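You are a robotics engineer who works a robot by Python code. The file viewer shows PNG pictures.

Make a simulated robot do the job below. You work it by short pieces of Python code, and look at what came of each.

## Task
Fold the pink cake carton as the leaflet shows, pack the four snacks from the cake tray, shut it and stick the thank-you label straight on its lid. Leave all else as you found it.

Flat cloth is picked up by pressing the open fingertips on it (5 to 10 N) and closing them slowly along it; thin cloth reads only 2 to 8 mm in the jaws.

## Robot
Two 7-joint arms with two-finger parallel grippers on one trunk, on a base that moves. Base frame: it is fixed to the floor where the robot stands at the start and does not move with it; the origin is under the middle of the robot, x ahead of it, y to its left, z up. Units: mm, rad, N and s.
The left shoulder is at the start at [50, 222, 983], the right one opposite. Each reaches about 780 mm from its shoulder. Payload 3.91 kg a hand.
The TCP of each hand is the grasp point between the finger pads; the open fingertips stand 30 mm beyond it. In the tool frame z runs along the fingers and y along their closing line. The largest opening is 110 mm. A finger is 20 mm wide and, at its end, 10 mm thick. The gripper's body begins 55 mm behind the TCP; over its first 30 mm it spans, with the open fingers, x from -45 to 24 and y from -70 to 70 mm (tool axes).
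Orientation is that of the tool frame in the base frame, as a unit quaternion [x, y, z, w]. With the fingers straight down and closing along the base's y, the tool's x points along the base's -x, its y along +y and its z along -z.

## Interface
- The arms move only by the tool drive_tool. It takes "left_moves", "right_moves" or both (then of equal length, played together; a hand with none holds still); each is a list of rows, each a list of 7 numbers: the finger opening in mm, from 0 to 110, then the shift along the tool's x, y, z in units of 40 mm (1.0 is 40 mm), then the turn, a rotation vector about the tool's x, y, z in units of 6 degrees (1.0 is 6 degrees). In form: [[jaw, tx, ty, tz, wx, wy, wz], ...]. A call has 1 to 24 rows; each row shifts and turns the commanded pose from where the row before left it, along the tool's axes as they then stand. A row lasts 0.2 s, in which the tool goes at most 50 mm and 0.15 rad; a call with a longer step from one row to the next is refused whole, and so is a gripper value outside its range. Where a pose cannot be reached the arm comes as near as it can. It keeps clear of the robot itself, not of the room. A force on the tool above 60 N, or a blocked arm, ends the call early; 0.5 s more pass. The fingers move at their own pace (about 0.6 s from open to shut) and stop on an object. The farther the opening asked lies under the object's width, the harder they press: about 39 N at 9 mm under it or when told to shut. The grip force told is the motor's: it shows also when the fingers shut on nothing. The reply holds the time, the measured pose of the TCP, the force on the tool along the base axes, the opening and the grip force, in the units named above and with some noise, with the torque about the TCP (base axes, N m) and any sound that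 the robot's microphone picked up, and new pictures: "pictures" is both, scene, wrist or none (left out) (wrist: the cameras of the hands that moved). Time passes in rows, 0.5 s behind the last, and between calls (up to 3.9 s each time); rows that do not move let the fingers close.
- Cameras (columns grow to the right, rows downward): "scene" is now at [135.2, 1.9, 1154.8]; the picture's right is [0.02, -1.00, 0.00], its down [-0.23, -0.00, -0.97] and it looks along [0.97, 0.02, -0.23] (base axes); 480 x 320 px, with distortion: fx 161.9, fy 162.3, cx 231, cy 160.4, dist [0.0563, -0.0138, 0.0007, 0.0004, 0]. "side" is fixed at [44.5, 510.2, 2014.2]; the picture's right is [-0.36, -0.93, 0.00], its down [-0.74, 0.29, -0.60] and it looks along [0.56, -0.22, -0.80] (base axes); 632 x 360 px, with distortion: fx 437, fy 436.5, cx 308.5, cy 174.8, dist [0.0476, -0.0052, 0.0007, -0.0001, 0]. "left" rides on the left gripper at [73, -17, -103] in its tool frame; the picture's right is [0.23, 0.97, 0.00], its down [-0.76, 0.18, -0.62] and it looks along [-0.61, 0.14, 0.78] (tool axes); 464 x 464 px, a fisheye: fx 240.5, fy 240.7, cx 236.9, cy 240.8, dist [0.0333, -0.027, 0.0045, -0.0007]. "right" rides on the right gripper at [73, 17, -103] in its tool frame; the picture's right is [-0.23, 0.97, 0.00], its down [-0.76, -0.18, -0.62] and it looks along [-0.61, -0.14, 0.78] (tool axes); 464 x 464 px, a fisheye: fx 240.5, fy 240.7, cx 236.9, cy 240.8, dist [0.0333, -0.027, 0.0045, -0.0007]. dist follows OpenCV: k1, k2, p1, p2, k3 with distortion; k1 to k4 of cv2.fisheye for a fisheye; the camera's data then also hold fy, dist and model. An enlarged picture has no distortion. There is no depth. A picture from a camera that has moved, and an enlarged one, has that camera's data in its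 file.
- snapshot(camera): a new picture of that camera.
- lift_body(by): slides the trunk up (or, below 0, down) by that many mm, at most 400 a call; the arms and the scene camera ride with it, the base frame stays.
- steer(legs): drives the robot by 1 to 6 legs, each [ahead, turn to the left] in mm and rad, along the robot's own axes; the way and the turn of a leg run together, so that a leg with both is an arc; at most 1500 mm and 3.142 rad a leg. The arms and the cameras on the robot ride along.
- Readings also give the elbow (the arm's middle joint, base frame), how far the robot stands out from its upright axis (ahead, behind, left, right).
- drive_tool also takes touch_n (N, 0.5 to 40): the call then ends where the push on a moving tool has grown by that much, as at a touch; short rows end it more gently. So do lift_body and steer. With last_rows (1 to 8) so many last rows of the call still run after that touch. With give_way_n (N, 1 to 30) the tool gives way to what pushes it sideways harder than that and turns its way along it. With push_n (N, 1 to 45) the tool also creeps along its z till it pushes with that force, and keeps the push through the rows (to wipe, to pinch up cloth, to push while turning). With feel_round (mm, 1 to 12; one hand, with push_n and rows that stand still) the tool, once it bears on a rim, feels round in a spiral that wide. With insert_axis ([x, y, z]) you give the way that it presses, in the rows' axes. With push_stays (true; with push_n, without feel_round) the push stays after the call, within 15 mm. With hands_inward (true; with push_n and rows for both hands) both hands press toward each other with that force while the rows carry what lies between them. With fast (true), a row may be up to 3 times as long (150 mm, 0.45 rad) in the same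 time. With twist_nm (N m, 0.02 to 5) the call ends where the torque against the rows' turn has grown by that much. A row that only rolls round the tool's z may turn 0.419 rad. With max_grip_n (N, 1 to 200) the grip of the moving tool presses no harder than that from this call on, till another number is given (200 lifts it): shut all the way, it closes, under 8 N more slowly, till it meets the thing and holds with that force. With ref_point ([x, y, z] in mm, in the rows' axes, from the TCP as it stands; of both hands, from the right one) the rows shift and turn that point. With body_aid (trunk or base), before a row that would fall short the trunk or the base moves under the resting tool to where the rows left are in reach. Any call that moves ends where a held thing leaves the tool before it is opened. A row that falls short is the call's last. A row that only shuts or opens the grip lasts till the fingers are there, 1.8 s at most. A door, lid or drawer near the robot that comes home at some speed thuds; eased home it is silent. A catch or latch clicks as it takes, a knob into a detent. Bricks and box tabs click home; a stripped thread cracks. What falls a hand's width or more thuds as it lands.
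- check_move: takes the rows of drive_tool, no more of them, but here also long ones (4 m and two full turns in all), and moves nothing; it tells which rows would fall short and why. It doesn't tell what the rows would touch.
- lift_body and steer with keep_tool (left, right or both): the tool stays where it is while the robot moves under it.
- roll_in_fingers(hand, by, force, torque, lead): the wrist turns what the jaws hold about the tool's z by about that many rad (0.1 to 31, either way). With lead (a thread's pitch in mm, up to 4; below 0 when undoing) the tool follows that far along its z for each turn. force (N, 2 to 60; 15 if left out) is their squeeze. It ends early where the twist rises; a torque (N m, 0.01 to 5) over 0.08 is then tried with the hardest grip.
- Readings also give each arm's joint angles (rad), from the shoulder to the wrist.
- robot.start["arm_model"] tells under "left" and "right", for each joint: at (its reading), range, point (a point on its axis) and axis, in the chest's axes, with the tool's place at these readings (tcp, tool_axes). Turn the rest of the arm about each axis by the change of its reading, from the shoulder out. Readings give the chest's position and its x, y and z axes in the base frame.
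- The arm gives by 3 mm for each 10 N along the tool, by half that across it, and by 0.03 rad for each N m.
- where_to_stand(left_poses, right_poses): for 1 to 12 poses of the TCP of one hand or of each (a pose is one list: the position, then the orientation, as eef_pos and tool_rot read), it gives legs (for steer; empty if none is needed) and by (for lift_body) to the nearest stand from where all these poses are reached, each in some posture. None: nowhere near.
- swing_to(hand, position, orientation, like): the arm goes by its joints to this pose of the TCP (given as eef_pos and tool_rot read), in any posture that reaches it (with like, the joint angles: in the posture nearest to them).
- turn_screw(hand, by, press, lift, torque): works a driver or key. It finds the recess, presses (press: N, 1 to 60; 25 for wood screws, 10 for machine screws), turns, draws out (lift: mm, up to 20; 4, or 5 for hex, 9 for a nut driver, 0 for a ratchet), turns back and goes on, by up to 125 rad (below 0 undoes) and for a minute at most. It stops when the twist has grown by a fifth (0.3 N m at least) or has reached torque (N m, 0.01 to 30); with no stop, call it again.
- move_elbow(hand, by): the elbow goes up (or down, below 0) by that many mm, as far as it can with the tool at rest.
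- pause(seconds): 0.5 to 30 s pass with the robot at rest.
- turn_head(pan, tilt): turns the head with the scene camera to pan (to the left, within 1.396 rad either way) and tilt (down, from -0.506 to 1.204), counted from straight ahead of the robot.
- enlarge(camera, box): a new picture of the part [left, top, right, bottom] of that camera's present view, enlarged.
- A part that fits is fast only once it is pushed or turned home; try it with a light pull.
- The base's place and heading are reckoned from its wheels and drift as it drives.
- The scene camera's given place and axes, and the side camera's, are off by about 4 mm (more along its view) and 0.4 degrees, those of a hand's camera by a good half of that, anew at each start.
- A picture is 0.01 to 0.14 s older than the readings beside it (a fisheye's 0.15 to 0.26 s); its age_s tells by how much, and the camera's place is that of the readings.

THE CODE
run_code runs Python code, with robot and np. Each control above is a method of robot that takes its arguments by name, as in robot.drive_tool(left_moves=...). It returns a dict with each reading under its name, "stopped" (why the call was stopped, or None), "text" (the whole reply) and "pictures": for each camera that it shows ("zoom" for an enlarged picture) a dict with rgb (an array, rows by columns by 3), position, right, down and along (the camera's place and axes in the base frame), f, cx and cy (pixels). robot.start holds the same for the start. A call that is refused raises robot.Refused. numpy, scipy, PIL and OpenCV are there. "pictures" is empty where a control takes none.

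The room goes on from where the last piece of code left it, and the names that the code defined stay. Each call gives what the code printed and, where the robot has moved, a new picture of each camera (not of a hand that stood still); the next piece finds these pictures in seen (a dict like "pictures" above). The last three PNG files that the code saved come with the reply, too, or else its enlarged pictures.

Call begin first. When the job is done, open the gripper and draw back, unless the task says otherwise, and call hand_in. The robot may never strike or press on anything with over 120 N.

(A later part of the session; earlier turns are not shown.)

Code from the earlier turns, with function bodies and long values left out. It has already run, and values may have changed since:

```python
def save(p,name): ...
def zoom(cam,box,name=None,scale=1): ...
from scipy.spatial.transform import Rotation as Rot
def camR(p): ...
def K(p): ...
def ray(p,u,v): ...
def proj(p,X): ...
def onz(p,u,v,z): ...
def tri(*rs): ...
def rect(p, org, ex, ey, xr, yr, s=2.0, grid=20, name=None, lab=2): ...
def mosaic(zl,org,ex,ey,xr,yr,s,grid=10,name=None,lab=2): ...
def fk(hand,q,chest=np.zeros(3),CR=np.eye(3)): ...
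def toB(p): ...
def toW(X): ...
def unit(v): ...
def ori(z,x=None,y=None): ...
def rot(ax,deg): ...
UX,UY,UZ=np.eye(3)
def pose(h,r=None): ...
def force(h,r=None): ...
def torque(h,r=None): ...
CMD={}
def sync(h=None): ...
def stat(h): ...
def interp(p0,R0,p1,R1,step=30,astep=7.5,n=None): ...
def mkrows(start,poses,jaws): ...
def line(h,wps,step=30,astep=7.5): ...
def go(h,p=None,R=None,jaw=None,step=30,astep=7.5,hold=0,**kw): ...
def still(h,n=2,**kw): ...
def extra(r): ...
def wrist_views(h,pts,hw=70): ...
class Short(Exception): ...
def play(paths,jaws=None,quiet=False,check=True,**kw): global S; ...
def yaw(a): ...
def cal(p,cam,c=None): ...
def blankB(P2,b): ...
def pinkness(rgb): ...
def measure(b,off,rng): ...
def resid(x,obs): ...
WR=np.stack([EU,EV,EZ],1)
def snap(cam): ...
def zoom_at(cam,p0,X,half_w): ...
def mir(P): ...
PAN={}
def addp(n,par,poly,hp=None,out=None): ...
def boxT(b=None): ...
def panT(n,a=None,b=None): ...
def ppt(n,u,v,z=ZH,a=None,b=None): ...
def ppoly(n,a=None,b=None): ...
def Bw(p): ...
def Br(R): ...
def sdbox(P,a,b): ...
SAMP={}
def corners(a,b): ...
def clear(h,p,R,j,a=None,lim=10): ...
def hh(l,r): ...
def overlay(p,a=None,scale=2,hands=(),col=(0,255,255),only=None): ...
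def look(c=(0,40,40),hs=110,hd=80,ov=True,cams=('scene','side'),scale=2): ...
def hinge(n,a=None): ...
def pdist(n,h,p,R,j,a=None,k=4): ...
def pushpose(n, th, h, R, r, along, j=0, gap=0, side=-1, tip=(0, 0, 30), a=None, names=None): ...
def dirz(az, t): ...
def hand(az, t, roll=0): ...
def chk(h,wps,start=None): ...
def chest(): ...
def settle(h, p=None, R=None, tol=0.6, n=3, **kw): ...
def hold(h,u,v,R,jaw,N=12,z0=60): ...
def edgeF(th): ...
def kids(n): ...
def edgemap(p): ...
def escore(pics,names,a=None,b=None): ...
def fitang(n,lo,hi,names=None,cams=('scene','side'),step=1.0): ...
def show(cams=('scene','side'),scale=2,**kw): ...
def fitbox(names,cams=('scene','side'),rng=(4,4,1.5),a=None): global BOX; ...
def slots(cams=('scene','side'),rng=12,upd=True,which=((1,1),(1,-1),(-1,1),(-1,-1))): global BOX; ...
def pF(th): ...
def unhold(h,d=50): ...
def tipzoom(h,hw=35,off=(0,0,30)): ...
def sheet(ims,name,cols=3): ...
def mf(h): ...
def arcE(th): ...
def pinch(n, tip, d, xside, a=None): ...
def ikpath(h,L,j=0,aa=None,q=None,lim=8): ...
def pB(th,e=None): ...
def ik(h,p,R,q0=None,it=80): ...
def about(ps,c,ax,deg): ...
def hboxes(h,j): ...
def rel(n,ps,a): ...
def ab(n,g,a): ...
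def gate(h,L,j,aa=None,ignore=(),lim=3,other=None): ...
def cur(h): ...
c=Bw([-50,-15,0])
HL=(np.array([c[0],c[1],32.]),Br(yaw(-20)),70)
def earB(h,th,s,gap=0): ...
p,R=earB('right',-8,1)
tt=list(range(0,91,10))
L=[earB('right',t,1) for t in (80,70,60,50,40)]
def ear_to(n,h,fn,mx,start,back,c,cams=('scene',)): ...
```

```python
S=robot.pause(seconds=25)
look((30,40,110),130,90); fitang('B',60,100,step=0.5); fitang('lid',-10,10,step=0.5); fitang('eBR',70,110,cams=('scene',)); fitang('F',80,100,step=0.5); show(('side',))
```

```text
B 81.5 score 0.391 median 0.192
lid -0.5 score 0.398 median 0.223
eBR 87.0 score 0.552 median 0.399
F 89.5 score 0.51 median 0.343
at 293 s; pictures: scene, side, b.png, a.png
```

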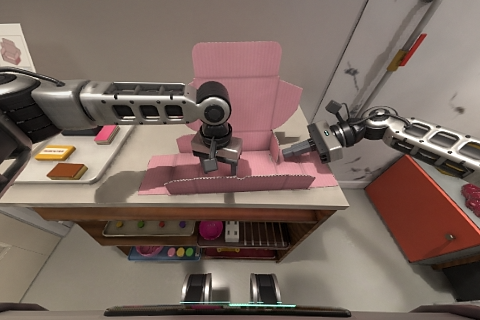

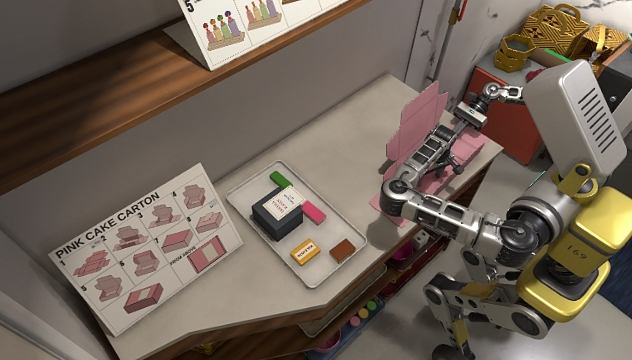

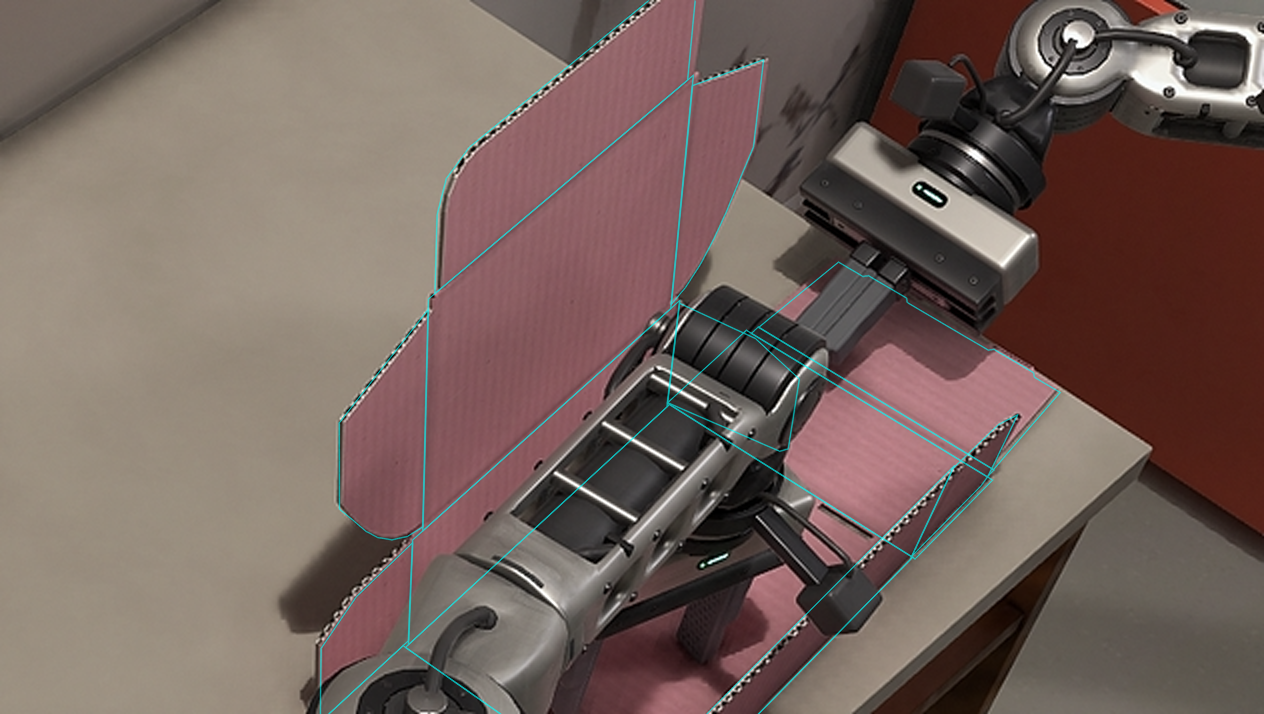

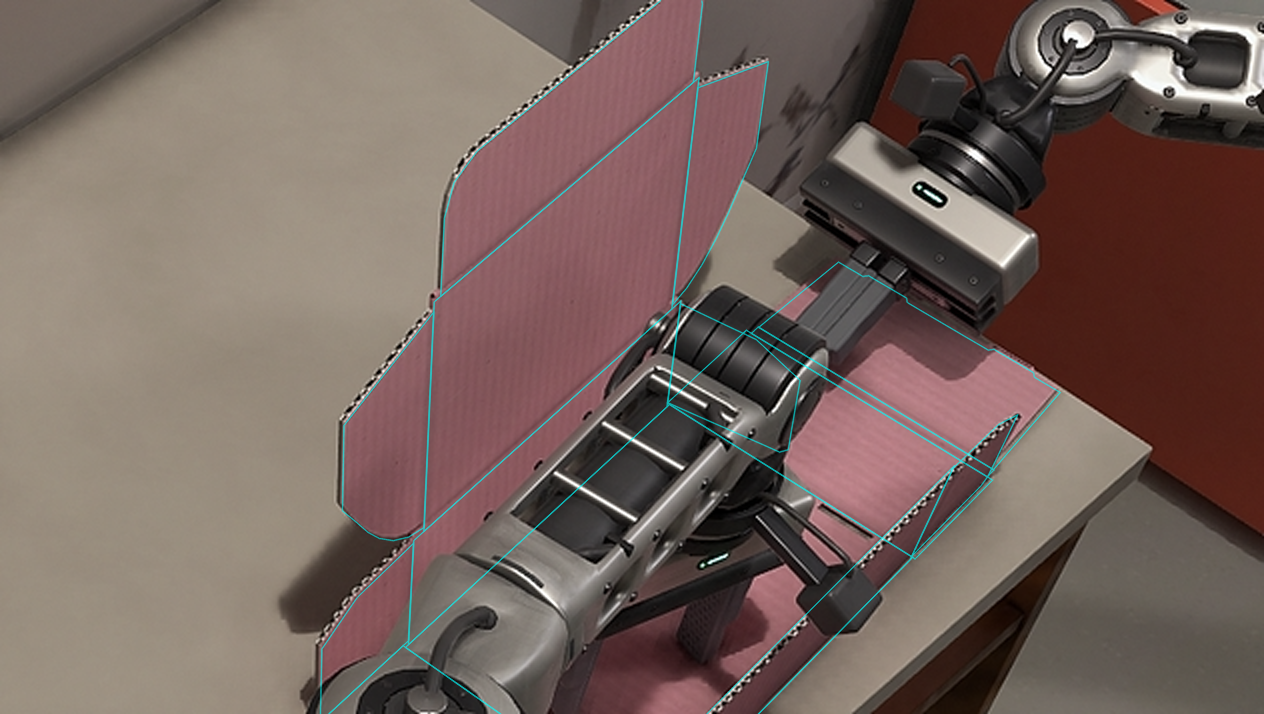

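```python
def earF(h,th,s,gap=0):
    az=s*np.interp(th,[0,40,90,140],[85,88,100,110]); R=Br(hand(az,40,0))
    return pushpose('eF'+('R' if s>0 else 'L'),th,h,R,52,-np.interp(th,[0,70,135],[104,104,97]),gap=gap),R
p,R=earF('right',-10,1)
w=[(Bw([215,20,100]),R),(Bw([225,-95,100]),R),(p-R[:,2]*40,R),(p,R)]
L=line('right',w,step=20); ok=gate('right',L,0,lim=3); print(chk('right',w+[earF('right',t,1) for t in (40,90,135)]))
assert ok
play({'right':L})
ear_to('eFR','right',lambda t:earF('right',t,1),134,0,70,(110,-60,40),cams=('scene','side'))
```

```text
clear {'eFR': (11.9, 'fin+', 13)}
every row is in reach
  >> left_still pressing with: 10
R p=[ 191.8 -115.8   51.6] z=[-0.77  0.03 -0.64] x=[-0.64  0.01  0.77] F=[-0.1 -0.2 -0.7] T=[ 0.01 -0.01  0.01] open=0.2 g=27.8 q=[ 0.9   1.51 -1.21  2.21 -0.96  0.86 -1.23]
clear {'hand': (74.1, 'fin-', 'tip+', 14), 'eBR': (10.3, 'fin+', 18), 'floor': (14.8, 'tip+', 14)}
  >> left_still pressing with: 10
  >> lFm [-0.59  0.79 10.31] | left_still pressing with: 10 | rFm [-0.37 -0.06 -0.36]
R p=[166.5 -40.8  51.5] z=[-0.75 -0.11 -0.65] x=[-0.64 -0.1   0.76] F=[-0.3  0.6  0.6] T=[-0.01 -0.02  0.01] open=0.2 g=27.6 q=[ 1.09  1.16 -1.25  1.86 -0.97  1.13 -1.26]
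eFR 93.0 score 0.329 median 0.177
at 302 s; pictures: scene, right, side, a.png, b.png
```

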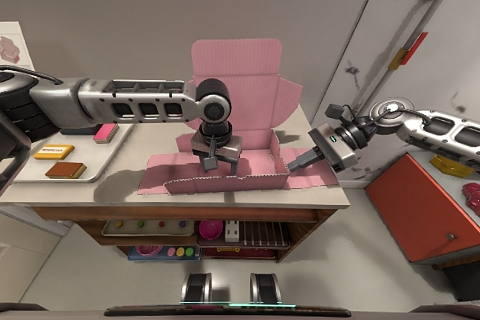

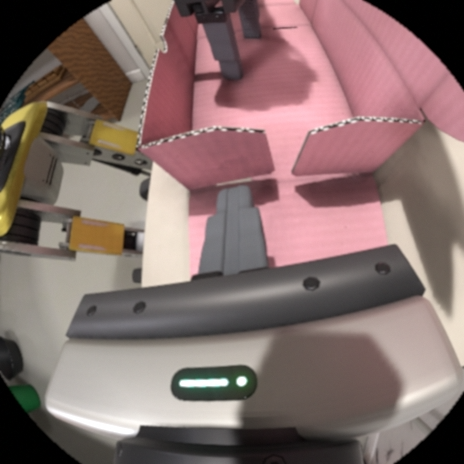

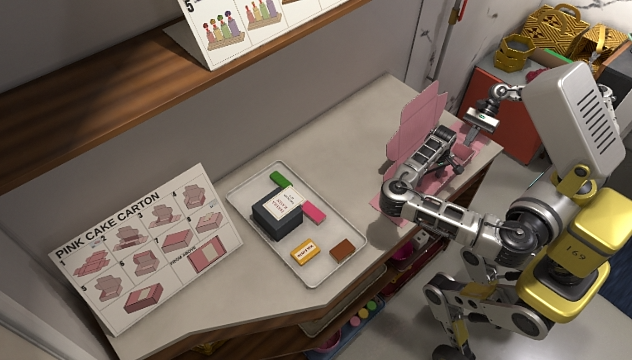

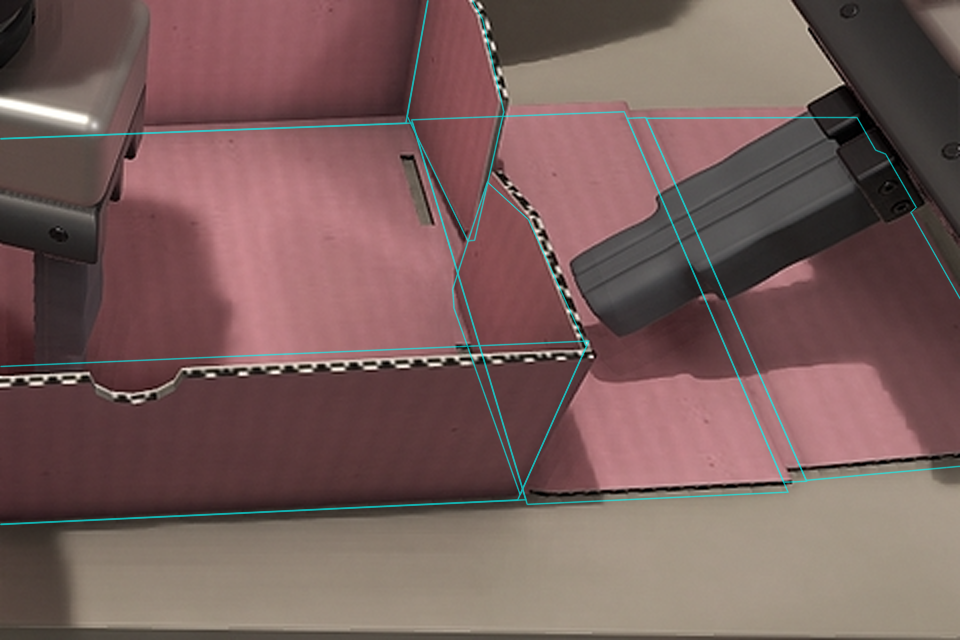

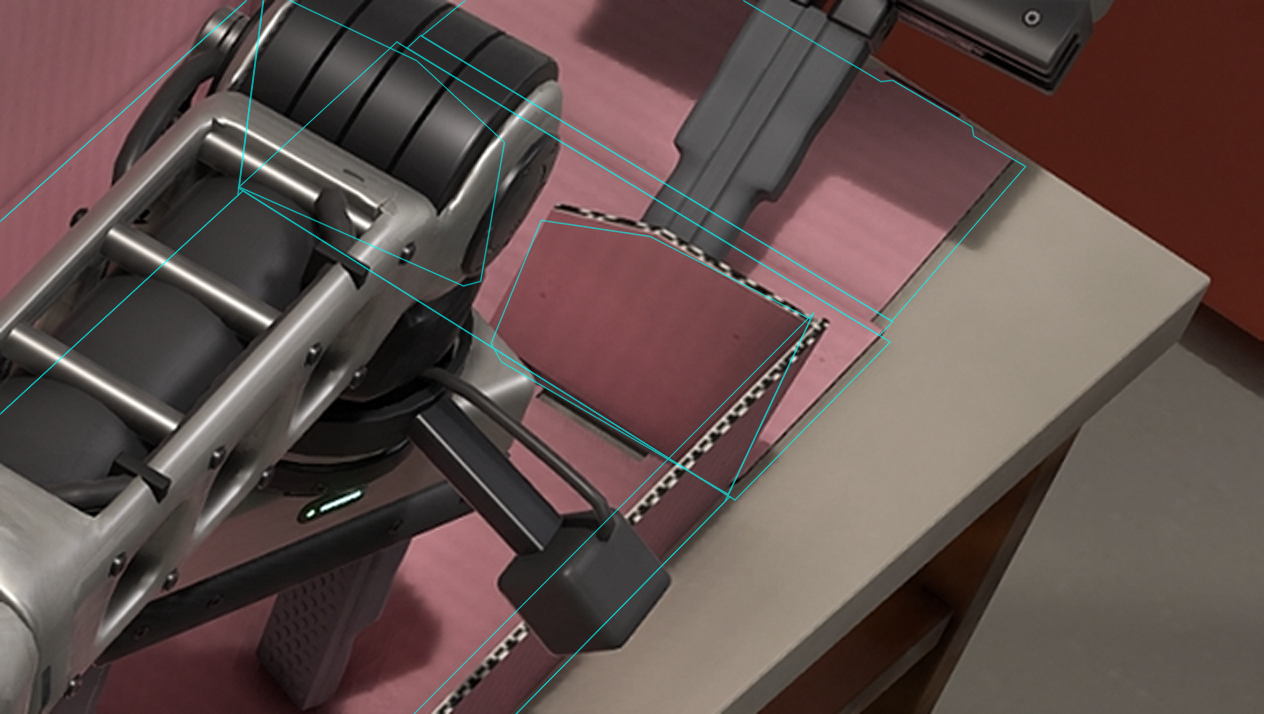

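```python
sync('right'); p,R=CMD['right']
play({'right':line('right',[(p-R[:,2]*50,R),([240,-50,170],yaw(-70))])})
unhold('left',110)
go('left',[-260,-50,210],yaw(0),jaw=0)
def swing(h,p,R,like=None):
    global S
    kw={} if like is None else {'like':[float(a) for a in like]}
    S=robot.swing_to(hand=h,position=toB(p).tolist(),orientation=Rot.from_matrix(WR@R).as_quat().tolist(),**kw); extra(S); sync(); stat(h)
swing('left',[-260,-50,220],hand(-90,55,0),like=[1.4,1.2,-1.3,1.8,-1.1,1.4,-1.1])
look((0,30,100),130,90); slots(); fitang('B',60,100,step=0.5); fitang('F',75,100,step=0.5); fitang('eBR',70,110); fitang('eFR',70,110); show()
```

```text
>> left_still pressing with: 10
R p=[239.7 -48.9 169.1] z=[-0.01 -0.   -1.  ] x=[-0.94 -0.33  0.01] F=[ 0.8  0.3 -0.4] T=[0. 0. 0.] open=0.2 g=27.8 q=[ 1.61  1.05 -1.24  2.01 -1.39  1.88 -0.92]
L p=[-258.4  -49.5  209.1] z=[ 0. -0. -1.] x=[ 0.01 -1.    0.  ] F=[-1.   0.2  0.1] T=[-0.02 -0.02 -0.01] open=0.3 g=30.2 q=[ 1.84  1.01 -1.4   1.96  1.87 -1.89  1.  ]
L p=[-260.9  -50.   221.1] z=[ 0.57 -0.   -0.82] x=[ 0.82 -0.    0.57] F=[ 0.9 -0.4 -0.3] T=[-0.   -0.03  0.  ] open=0.3 g=30.5 q=[ 1.62  1.25 -1.18  1.87 -0.94  1.59 -0.82]
slots 3 [  6.   -23.5    4.03] res 0.3
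B 81.5 score 0.407 median 0.234
F 86.5 score 0.515 median 0.313
eBR 86.0 score 0.473 median 0.314
eFR 94.0 score 0.504 median 0.322
at 312 s; pictures: scene, right, left, side, a.png, b.png
```

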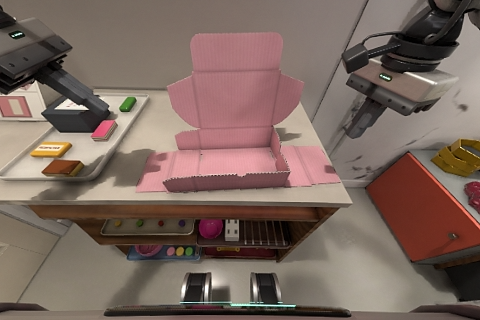

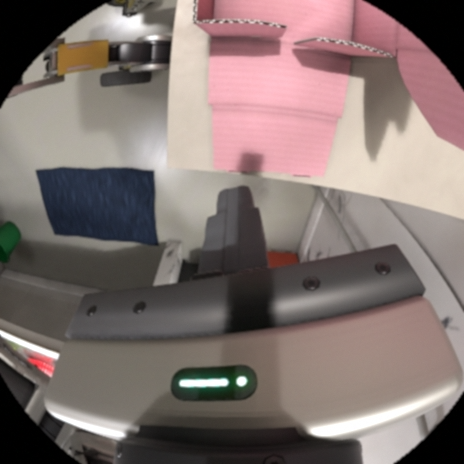

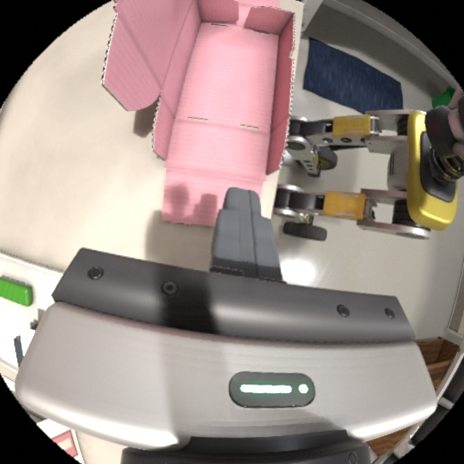

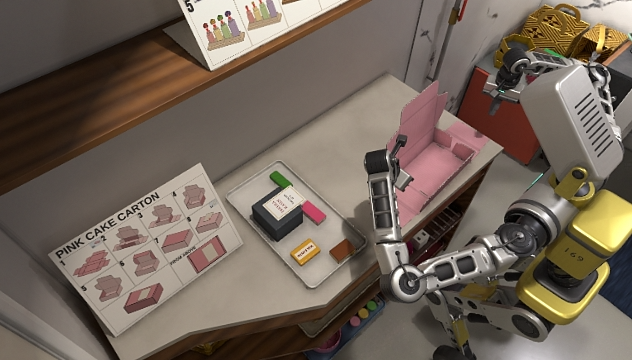

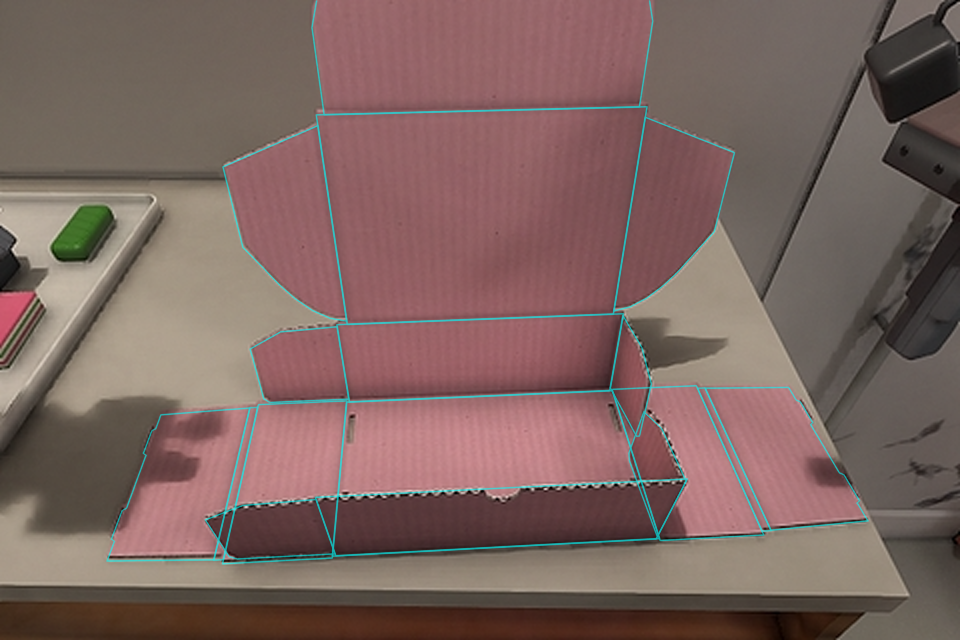

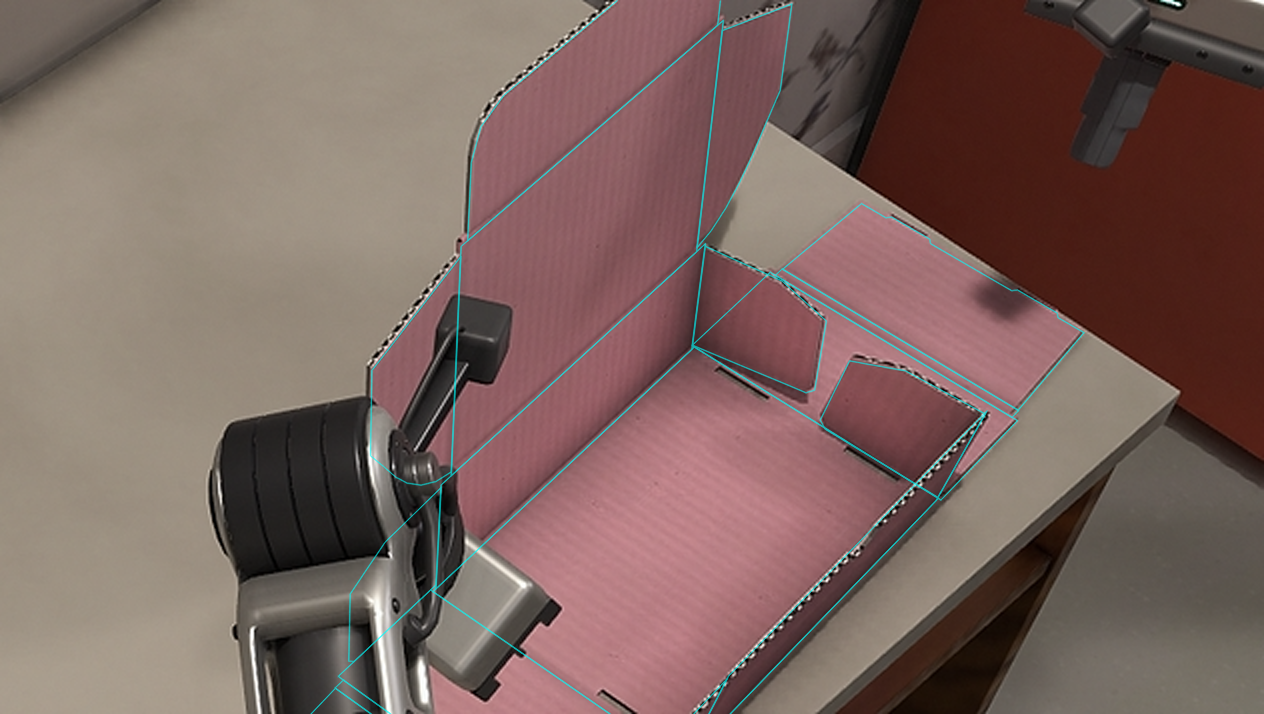

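```python
OBS={'table':([-1200,-146,-800],[260,450,0]),'tray':([-620,-100,0],[-360,400,32]),'disp':([-600,90,0],[-420,250,75])}
def clear(h,p,R,j,a=None,lim=10):
    out={}; hb=hboxes(h,j)
    for n in PAN:
        Rn,t=panT(n,a); Q=(SAMP[n]@Rn.T+t-p)@R
        d,k=min((sdbox(Q,lo,hi).min()-1.05,nm) for nm,lo,hi in hb)
        if d<lim: out[n]=(round(float(d),1),k)
    for nm,lo,hi in hb:
        g=np.stack(np.meshgrid(*[np.linspace(lo[i],hi[i],5) for i in range(3)]),-1).reshape(-1,3)@R.T+p
        for o,(a_,b_) in OBS.items():
            d=sdbox(g,np.array(a_,float),np.array(b_,float)).min()
            if d<lim and d<out.get(o,(99,))[0]: out[o]=(round(float(d),1),nm)
    return out
OBS['table']=([-1200,-130,-800],[275,450,0])
c=Bw([40,-12,0]); RH=Br(yaw(10))
L=line('right',[([c[0]+60,c[1],150],RH),([c[0],c[1],135],RH),([c[0],c[1],60],RH)]); assert gate('right',L,70,lim=5)
play({'right':L},{'right':70}); hold('right',c[0],c[1],RH,70,N=10,z0=25)
def earB2(h,th,s,al):
    az=s*np.interp(th,[0,40,90,140],[100,95,80,68]); R=Br(hand(az,32,0))
    return pushpose('eB'+('R' if s>0 else 'L'),th,h,R,52,al),R
p,R=earB2('left',-8,-1,112)
L=line('left',[(p-R[:,2]*60+[0,-40,30],R),(p-R[:,2]*45,R),(p,R)],step=20); assert gate('left',L,0,lim=3)
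play({'left':L}); print(toW(S['left_elbow']))
tt=[0,10,20,30,40,50,60,70,80,90,100,110,118,126,134,134,124,112,100,88,74]
al=[112]*9+list(np.linspace(111,94,12))
L=[earB2('left',t,-1,a) for t,a in zip(tt,al)]
assert gate('left',L,0,[{'eBL':t} for t in tt],ignore=('eBL',),other=cur('right'))
play({'left':L+[L[-1]]*2})
look((0,30,100),130,90); slots(); fitang('B',60,100,step=0.5); fitang('eBL',70,110); show()
```

```text
clear {'eFR': (14.1, 'fin-', 17)}
R p=[ 46.3 -33.1  60.5] z=[ 0. -0. -1.] x=[ 0.24 -0.97  0.  ] F=[0.8 0.5 0.1] T=[ 0.02 -0.02  0.  ] open=70.2 g=0.1 q=[ 1.55  0.47 -1.54  1.85 -1.58  1.6  -1.99]
R p=[ 45.7 -32.5  34.3] z=[ 0.    0.01 -1.  ] x=[ 0.24 -0.97 -0.01] F=[-0.1  0.5  0.5] T=[-0.02  0.01 -0.04] open=70.2 g=0.1 q=[ 1.49  0.47 -1.58  1.86 -1.66  1.54 -1.99]
  >> lFm [0.13 0.03 0.02] | rFm [ 1.42 -0.95  9.12] | right_still pressing with: 10
R p=[ 45.9 -33.2  33.1] z=[-0.    0.01 -1.  ] x=[ 0.24 -0.97 -0.01] F=[ 0.8 -0.8 10.2] T=[-0.09  0.01  0.02] open=70.1 g=0.1 q=[ 1.49  0.47 -1.58  1.85 -1.66  1.54 -1.99]
clear {'eBL': (7.1, 'fin+', 12)}
  >> right_still pressing with: 10
L p=[-183.5   67.    51.2] z=[ 0.85 -0.08 -0.53] x=[ 0.52 -0.06  0.85] F=[ 0.1  0.2 -0.3] T=[0.02 0.   0.03] open=0.3 g=30.1 q=[ 1.2   0.86 -1.33  1.31 -0.78  1.24 -1.48]
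[-448.74 -182.85  185.  ]
clear {'hand': (71.8, 'tip+', 'fin+', 15)}
  >> lFm [-0.17 -0.22  0.28] | rFm [ 1.52 -1.25  9.56] | right_still pressing with: 10
L p=[-153.4   -7.3   42.5] z=[ 0.84  0.14 -0.52] x=[0.52 0.08 0.85] F=[ 0.2  0.8 -0.2] T=[ 0.    0.03 -0.02] open=0.3 g=30.3 q=[ 1.16  1.14 -1.45  1.9  -0.9   0.69 -1.15]
slots: too few 0
B 86.0 score 0.341 median 0.176
eBL 88.0 score 0.646 median 0.449
at 329 s; pictures: scene, right, left, side, a.png, b.png
```

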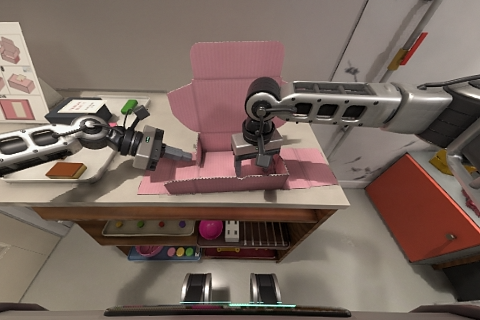

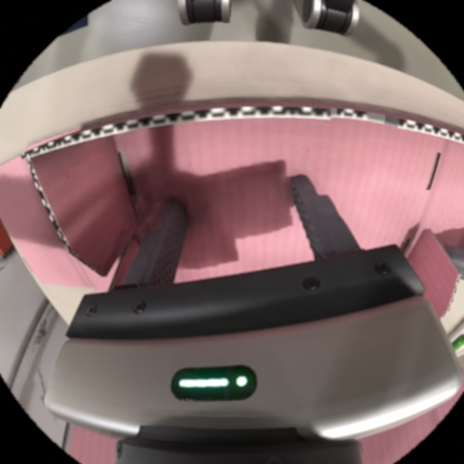

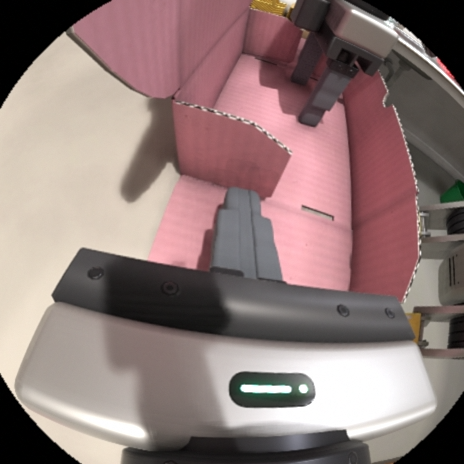

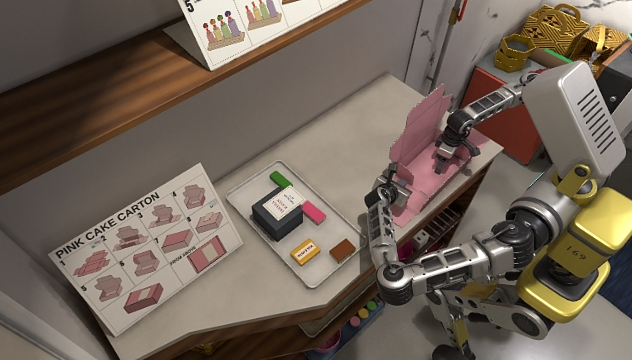

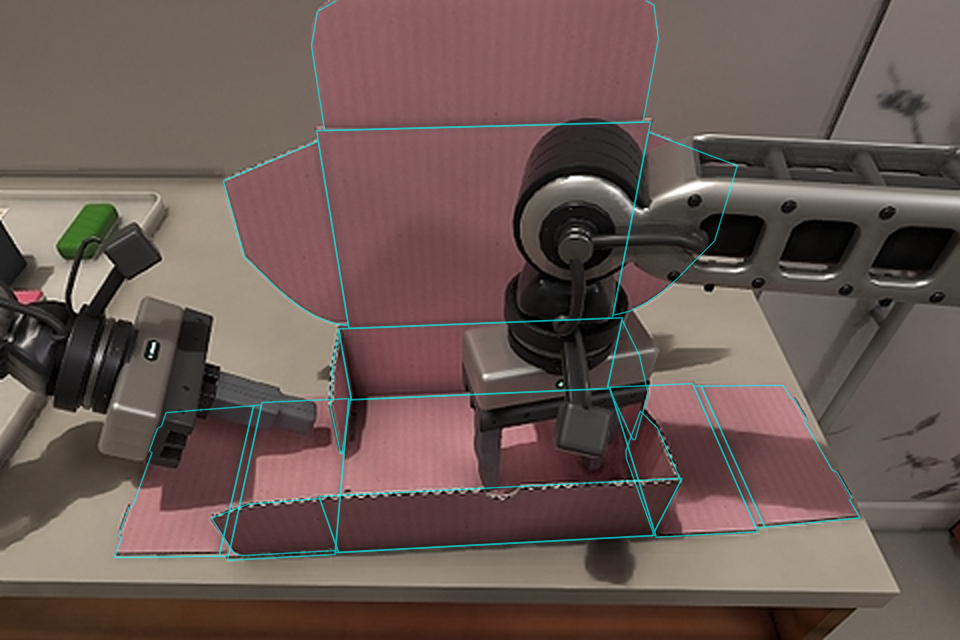

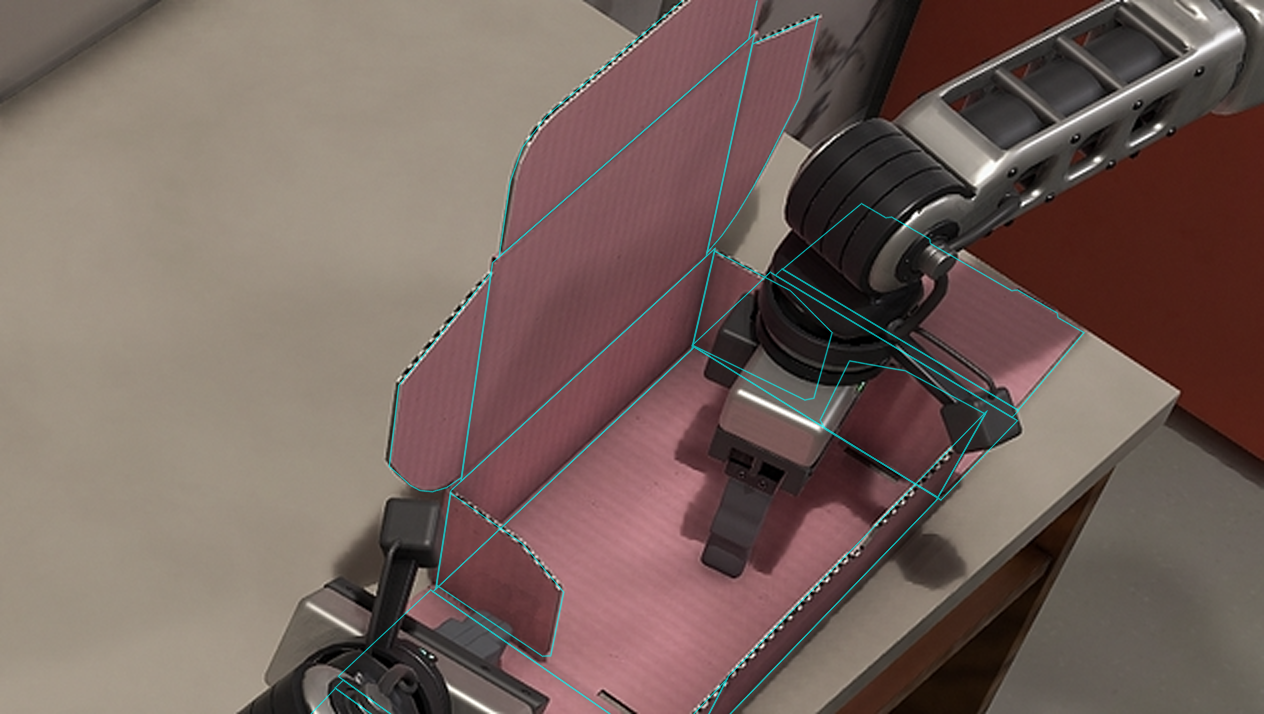

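```python
def earF2(h,th,s,al):
    az=s*np.interp(th,[0,40,90,140],[85,88,100,110]); R=Br(hand(az,42,0))
    return pushpose('eF'+('R' if s>0 else 'L'),th,h,R,52,-al),R
p,R=earF2('left',-10,-1,110)
w=[(Bw([-215,20,100]),R),(Bw([-215,-85,100]),R),(p-R[:,2]*40,R),(p,R)]
L=line('left',w,step=20); ok=gate('left',L,0,lim=3); print(chk('left',w+[earF2('left',t,-1,105) for t in (40,90,135)])); assert ok
play({'left':L})
tt=[0,10,20,30,40,50,60,70,80,90,100,110,118,126,132,132,124,112,100,88,74]
al=[110]*9+list(np.linspace(109,95,12))
L=[earF2('left',t,-1,a) for t,a in zip(tt,al)]
assert gate('left',L,0,[{'eFL':t} for t in tt],ignore=('eFL',),other=cur('right'))
play({'left':L+[L[-1]]*2})
sync('left'); p,R=CMD['left']; go('left',p-R[:,2]*70)
look((0,0,60),110,70); slots(); fitang('F',70,100,step=0.5); fitang('eFL',70,110); fitang('eBL',70,110); show()
```

```text
clear {'eFL': (7.5, 'fin-', 14)}
every row is in reach
  >> right_still pressing with: 10
L p=[-165.2 -136.2   53.2] z=[ 0.74  0.12 -0.67] x=[0.66 0.1  0.75] F=[-1.   0.1  0.4] T=[0.01 0.03 0.01] open=0.3 g=30.9 q=[ 1.18  1.47 -1.5   2.42 -1.3   0.68 -0.74]
clear {'hand': (63.2, 'tip-', 'fin+', 14), 'eBL': (10.4, 'fin-', 16)}
  >> lFm [-0.19 -0.1   0.02] | rFm [ 0.81 -0.01  9.61] | right_still pressing with: 10
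L p=[-148.3  -59.6   44.1] z=[ 0.74 -0.03 -0.67] x=[ 0.67 -0.02  0.74] F=[-0.5 -0.5 -0.3] T=[-0.   -0.01  0.  ] open=0.3 g=30.5 q=[ 1.25  1.15 -1.49  2.04 -1.09  0.87 -1.01]
  >> right_still pressing with: 10
L p=[-199.4  -56.8   90.4] z=[ 0.74 -0.02 -0.67] x=[ 0.67 -0.02  0.74] F=[ 1.  -0.6 -0.4] T=[-0.   -0.01  0.02] open=0.3 g=30.9 q=[ 1.31  1.29 -1.4   2.01 -0.94  1.05 -1.1 ]
slots: too few 1
F 89.5 score 0.48 median 0.359
eFL 88.0 score 0.433 median 0.309
eBL 86.0 score 0.577 median 0.419
at 338 s; pictures: scene, left, side, a.png, b.png
```

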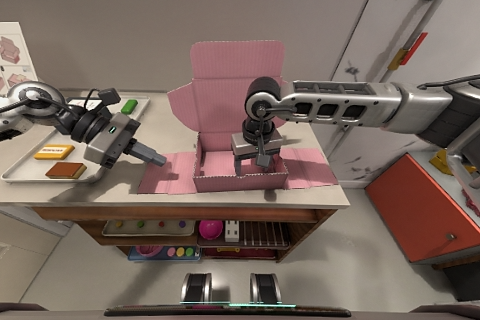

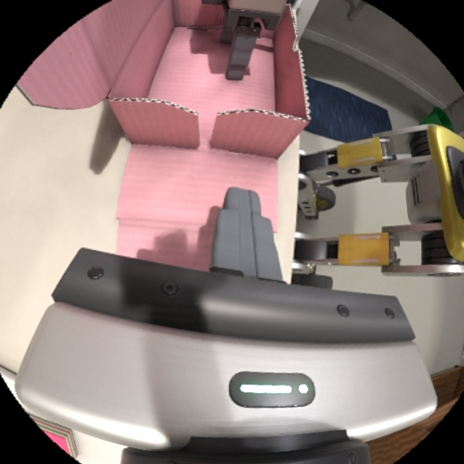

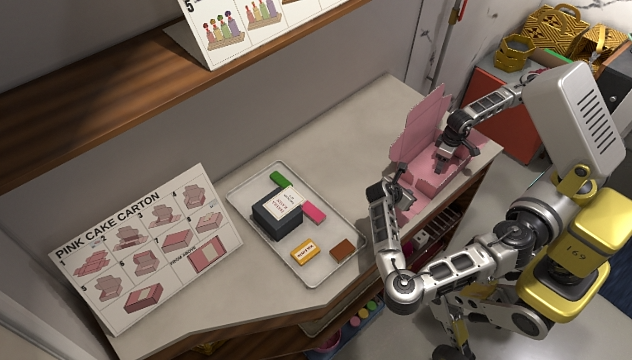

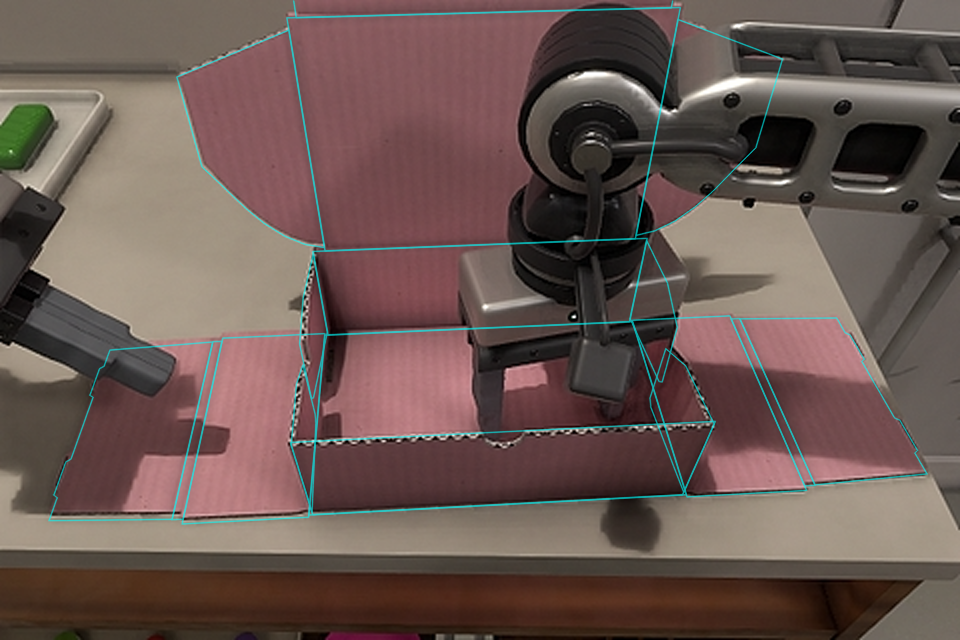

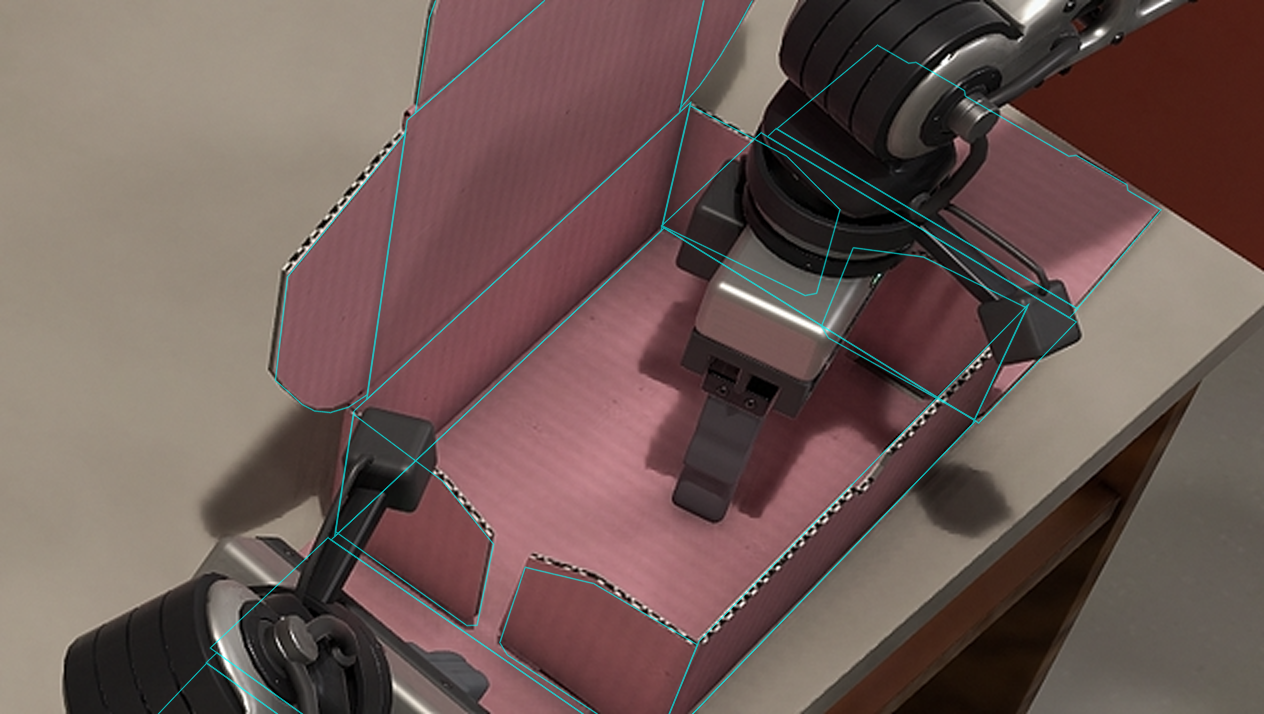

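```python
def flift(h,s,edge_u,rad,R,v=0,upto=30):
    e=boxT()[0][:,0]*s   # outward
    go(h,Bw([s*(edge_u+16),v,60]),R,quiet=True); go(h,Bw([s*(edge_u+16),v,37]),R,quiet=True); settle(h,Bw([s*(edge_u+15),v,35]),R,n=1)
    go(h,CMD[h][0]-UZ*10,step=0.7,touch_n=4); 
    go(h,CMD[h][0]-e*3,step=1,hold=3,quiet=True)
    for i in range(14):
        go(h,CMD[h][0]-e*1.0,hold=3,quiet=True)
        if mf(h)@e>6.3: break
    stat(h); p0=CMD[h][0].copy(); off=0
    for seg in ([1,2],[3,4.5],[6,7.5,9],[11,13,15],[18,21,24],[27,30,33]):
        if seg[0]>upto: break
        L=[(p0+e*(rad*(np.cos(np.radians(t))-1)-off)+UZ*rad*np.sin(np.radians(t)),R) for t in seg]
        play({h:L+[L[-1]]*3}); f=mf(h)@e
        if f<1.0 and seg[0]<18: print('lost'); return False
        if seg[0]<15: off+=np.clip((6.5-f)*0.3,-1,1)
    return True
sync('right'); play({'right':[CMD['right']]*5},push_n=16,push_stays=True)
RL=Br(yaw(90))
go('left',Bw([-281,0,100]),RL)
print(flift('left',-1,265.2,75,RL,upto=24))
look((-200,0,30),60,45,ov=False)
```

```text
>> lFm [0.08 0.   0.17] | rFm [ 2.37  0.36 14.97] | right_still pressing with: 16
R p=[ 45.7 -33.   33.1] z=[-0.    0.01 -1.  ] x=[ 0.24 -0.97 -0.01] F=[ 2.6  1.2 16.9] T=[-0.11 -0.06 -0.01] open=70.2 g=0.2 q=[ 1.49  0.47 -1.58  1.86 -1.66  1.54 -1.99]
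  >> right_still pressing with: 16
L p=[-274.5  -44.2   98.9] z=[ 0.    0.01 -1.  ] x=[1.   0.06 0.  ] F=[-0.1  0.5 -0.3] T=[ 0.01 -0.03  0.  ] open=0.3 g=30.0 q=[ 1.63  1.11 -1.52  2.05 -1.5   1.65 -0.57]
  >> right_still pressing with: 16
  >> right_still pressing with: 16
  >> right_still pressing with: 16
L p=[-274.7  -43.9   35.9] z=[-0. -0. -1.] x=[ 1.    0.08 -0.  ] F=[-0.9 -0.4  0.2] T=[ 0.03 -0.    0.01] open=0.3 g=30.8 q=[ 1.5   1.1  -1.6   2.04 -1.64  1.51 -0.56]
  >> right_still pressing with: 16 | stopped in row 12 (left hand): the force on the tool changed by as much as was asked; the commanded pose now lies on the row's line, as far along as the tool got
L p=[-274.4  -42.5   30.5] z=[-0.   -0.01 -1.  ] x=[ 1.    0.08 -0.  ] F=[-0.7 -0.6  2. ] T=[-0.   -0.01  0.03] open=0.3 g=29.7 q=[ 1.49  1.1  -1.6   2.03 -1.65  1.5  -0.57]
  >> lFm [-1.27 -0.    1.44] | rFm [ 2.92  0.16 16.19] | right_still pressing with: 16
  >> lFm [-1.51  0.62  1.75] | rFm [ 3.36 -0.13 16.65] | right_still pressing with: 16
  >> lFm [-1.35 -1.12  2.02] | rFm [ 2.87 -0.09 16.32] | right_still pressing with: 16
  >> lFm [-1.06 -1.06  1.85] | rFm [ 3.08  0.22 16.3 ] | right_still pressing with: 16
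  >> lFm [-1.48  0.72  1.55] | rFm [ 3.08  0.09 16.72] | right_still pressing with: 16
  >> lFm [-2.42 -1.03  2.04] | rFm [ 3.02  0.31 16.15] | right_still pressing with: 16
  >> lFm [-5.09 -1.16  2.6 ] | rFm [ 3.23  0.21 16.01] | right_still pressing with: 16
  >> lFm [-7.16 -1.36  3.01] | rFm [ 3.3  -0.04 15.84] | right_still pressing with: 16
L p=[-267.3  -42.2   29.6] z=[-0.01 -0.01 -1.  ] x=[ 1.    0.08 -0.01] F=[-6.4 -1.2  2.5] T=[-0.01  0.19  0.01] open=0.3 g=30.1 q=[ 1.49  1.07 -1.6   2.03 -1.65  1.51 -0.54]
  >> lFm [-7.08 -0.79 -0.18] | rFm [ 3.75  0.27 16.29] | right_still pressing with: 16
L p=[-267.1  -43.3   31.8] z=[-0.01  0.   -1.  ] x=[ 1.    0.07 -0.01] F=[-7.1 -0.4 -0.3] T=[-0.01  0.22 -0.03] open=0.3 g=30.5 q=[ 1.49  1.08 -1.6   2.04 -1.66  1.51 -0.54]
  >> lFm [-6.77 -0.44  0.  ] | rFm [ 3.86  0.08 16.49] | right_still pressing with: 16
L p=[-266.6  -43.8   34.6] z=[-0.01  0.   -1.  ] x=[ 1.    0.07 -0.01] F=[-6.1 -0.   0.3] T=[-0.02  0.19 -0.04] open=0.3 g=30.2 q=[ 1.49  1.08 -1.59  2.04 -1.65  1.52 -0.54]
  >> lFm [-7.04 -0.27 -0.09] | rFm [ 3.69  0.14 16.19] | right_still pressing with: 16
L p=[-266.6  -42.7   41. ] z=[-0.01  0.   -1.  ] x=[ 1.    0.07 -0.01] F=[-7.  -0.1  0.8] T=[-0.04  0.21  0.  ] open=0.3 g=30.0 q=[ 1.5   1.08 -1.58  2.04 -1.64  1.53 -0.54]
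  >> lFm [ 0.12 -0.26 -0.02] | rFm [ 3.01 -0.11 16.25] | right_still pressing with: 16
L p=[-263.7  -41.8   49.1] z=[-0.  0. -1.] x=[ 1.    0.07 -0.  ] F=[-0.7 -0.3  0. ] T=[-0.01 -0.01  0.01] open=0.3 g=30.5 q=[ 1.52  1.07 -1.57  2.04 -1.62  1.54 -0.53]
lost
False
at 359 s; pictures: scene, left, side, a.png, b.png
```

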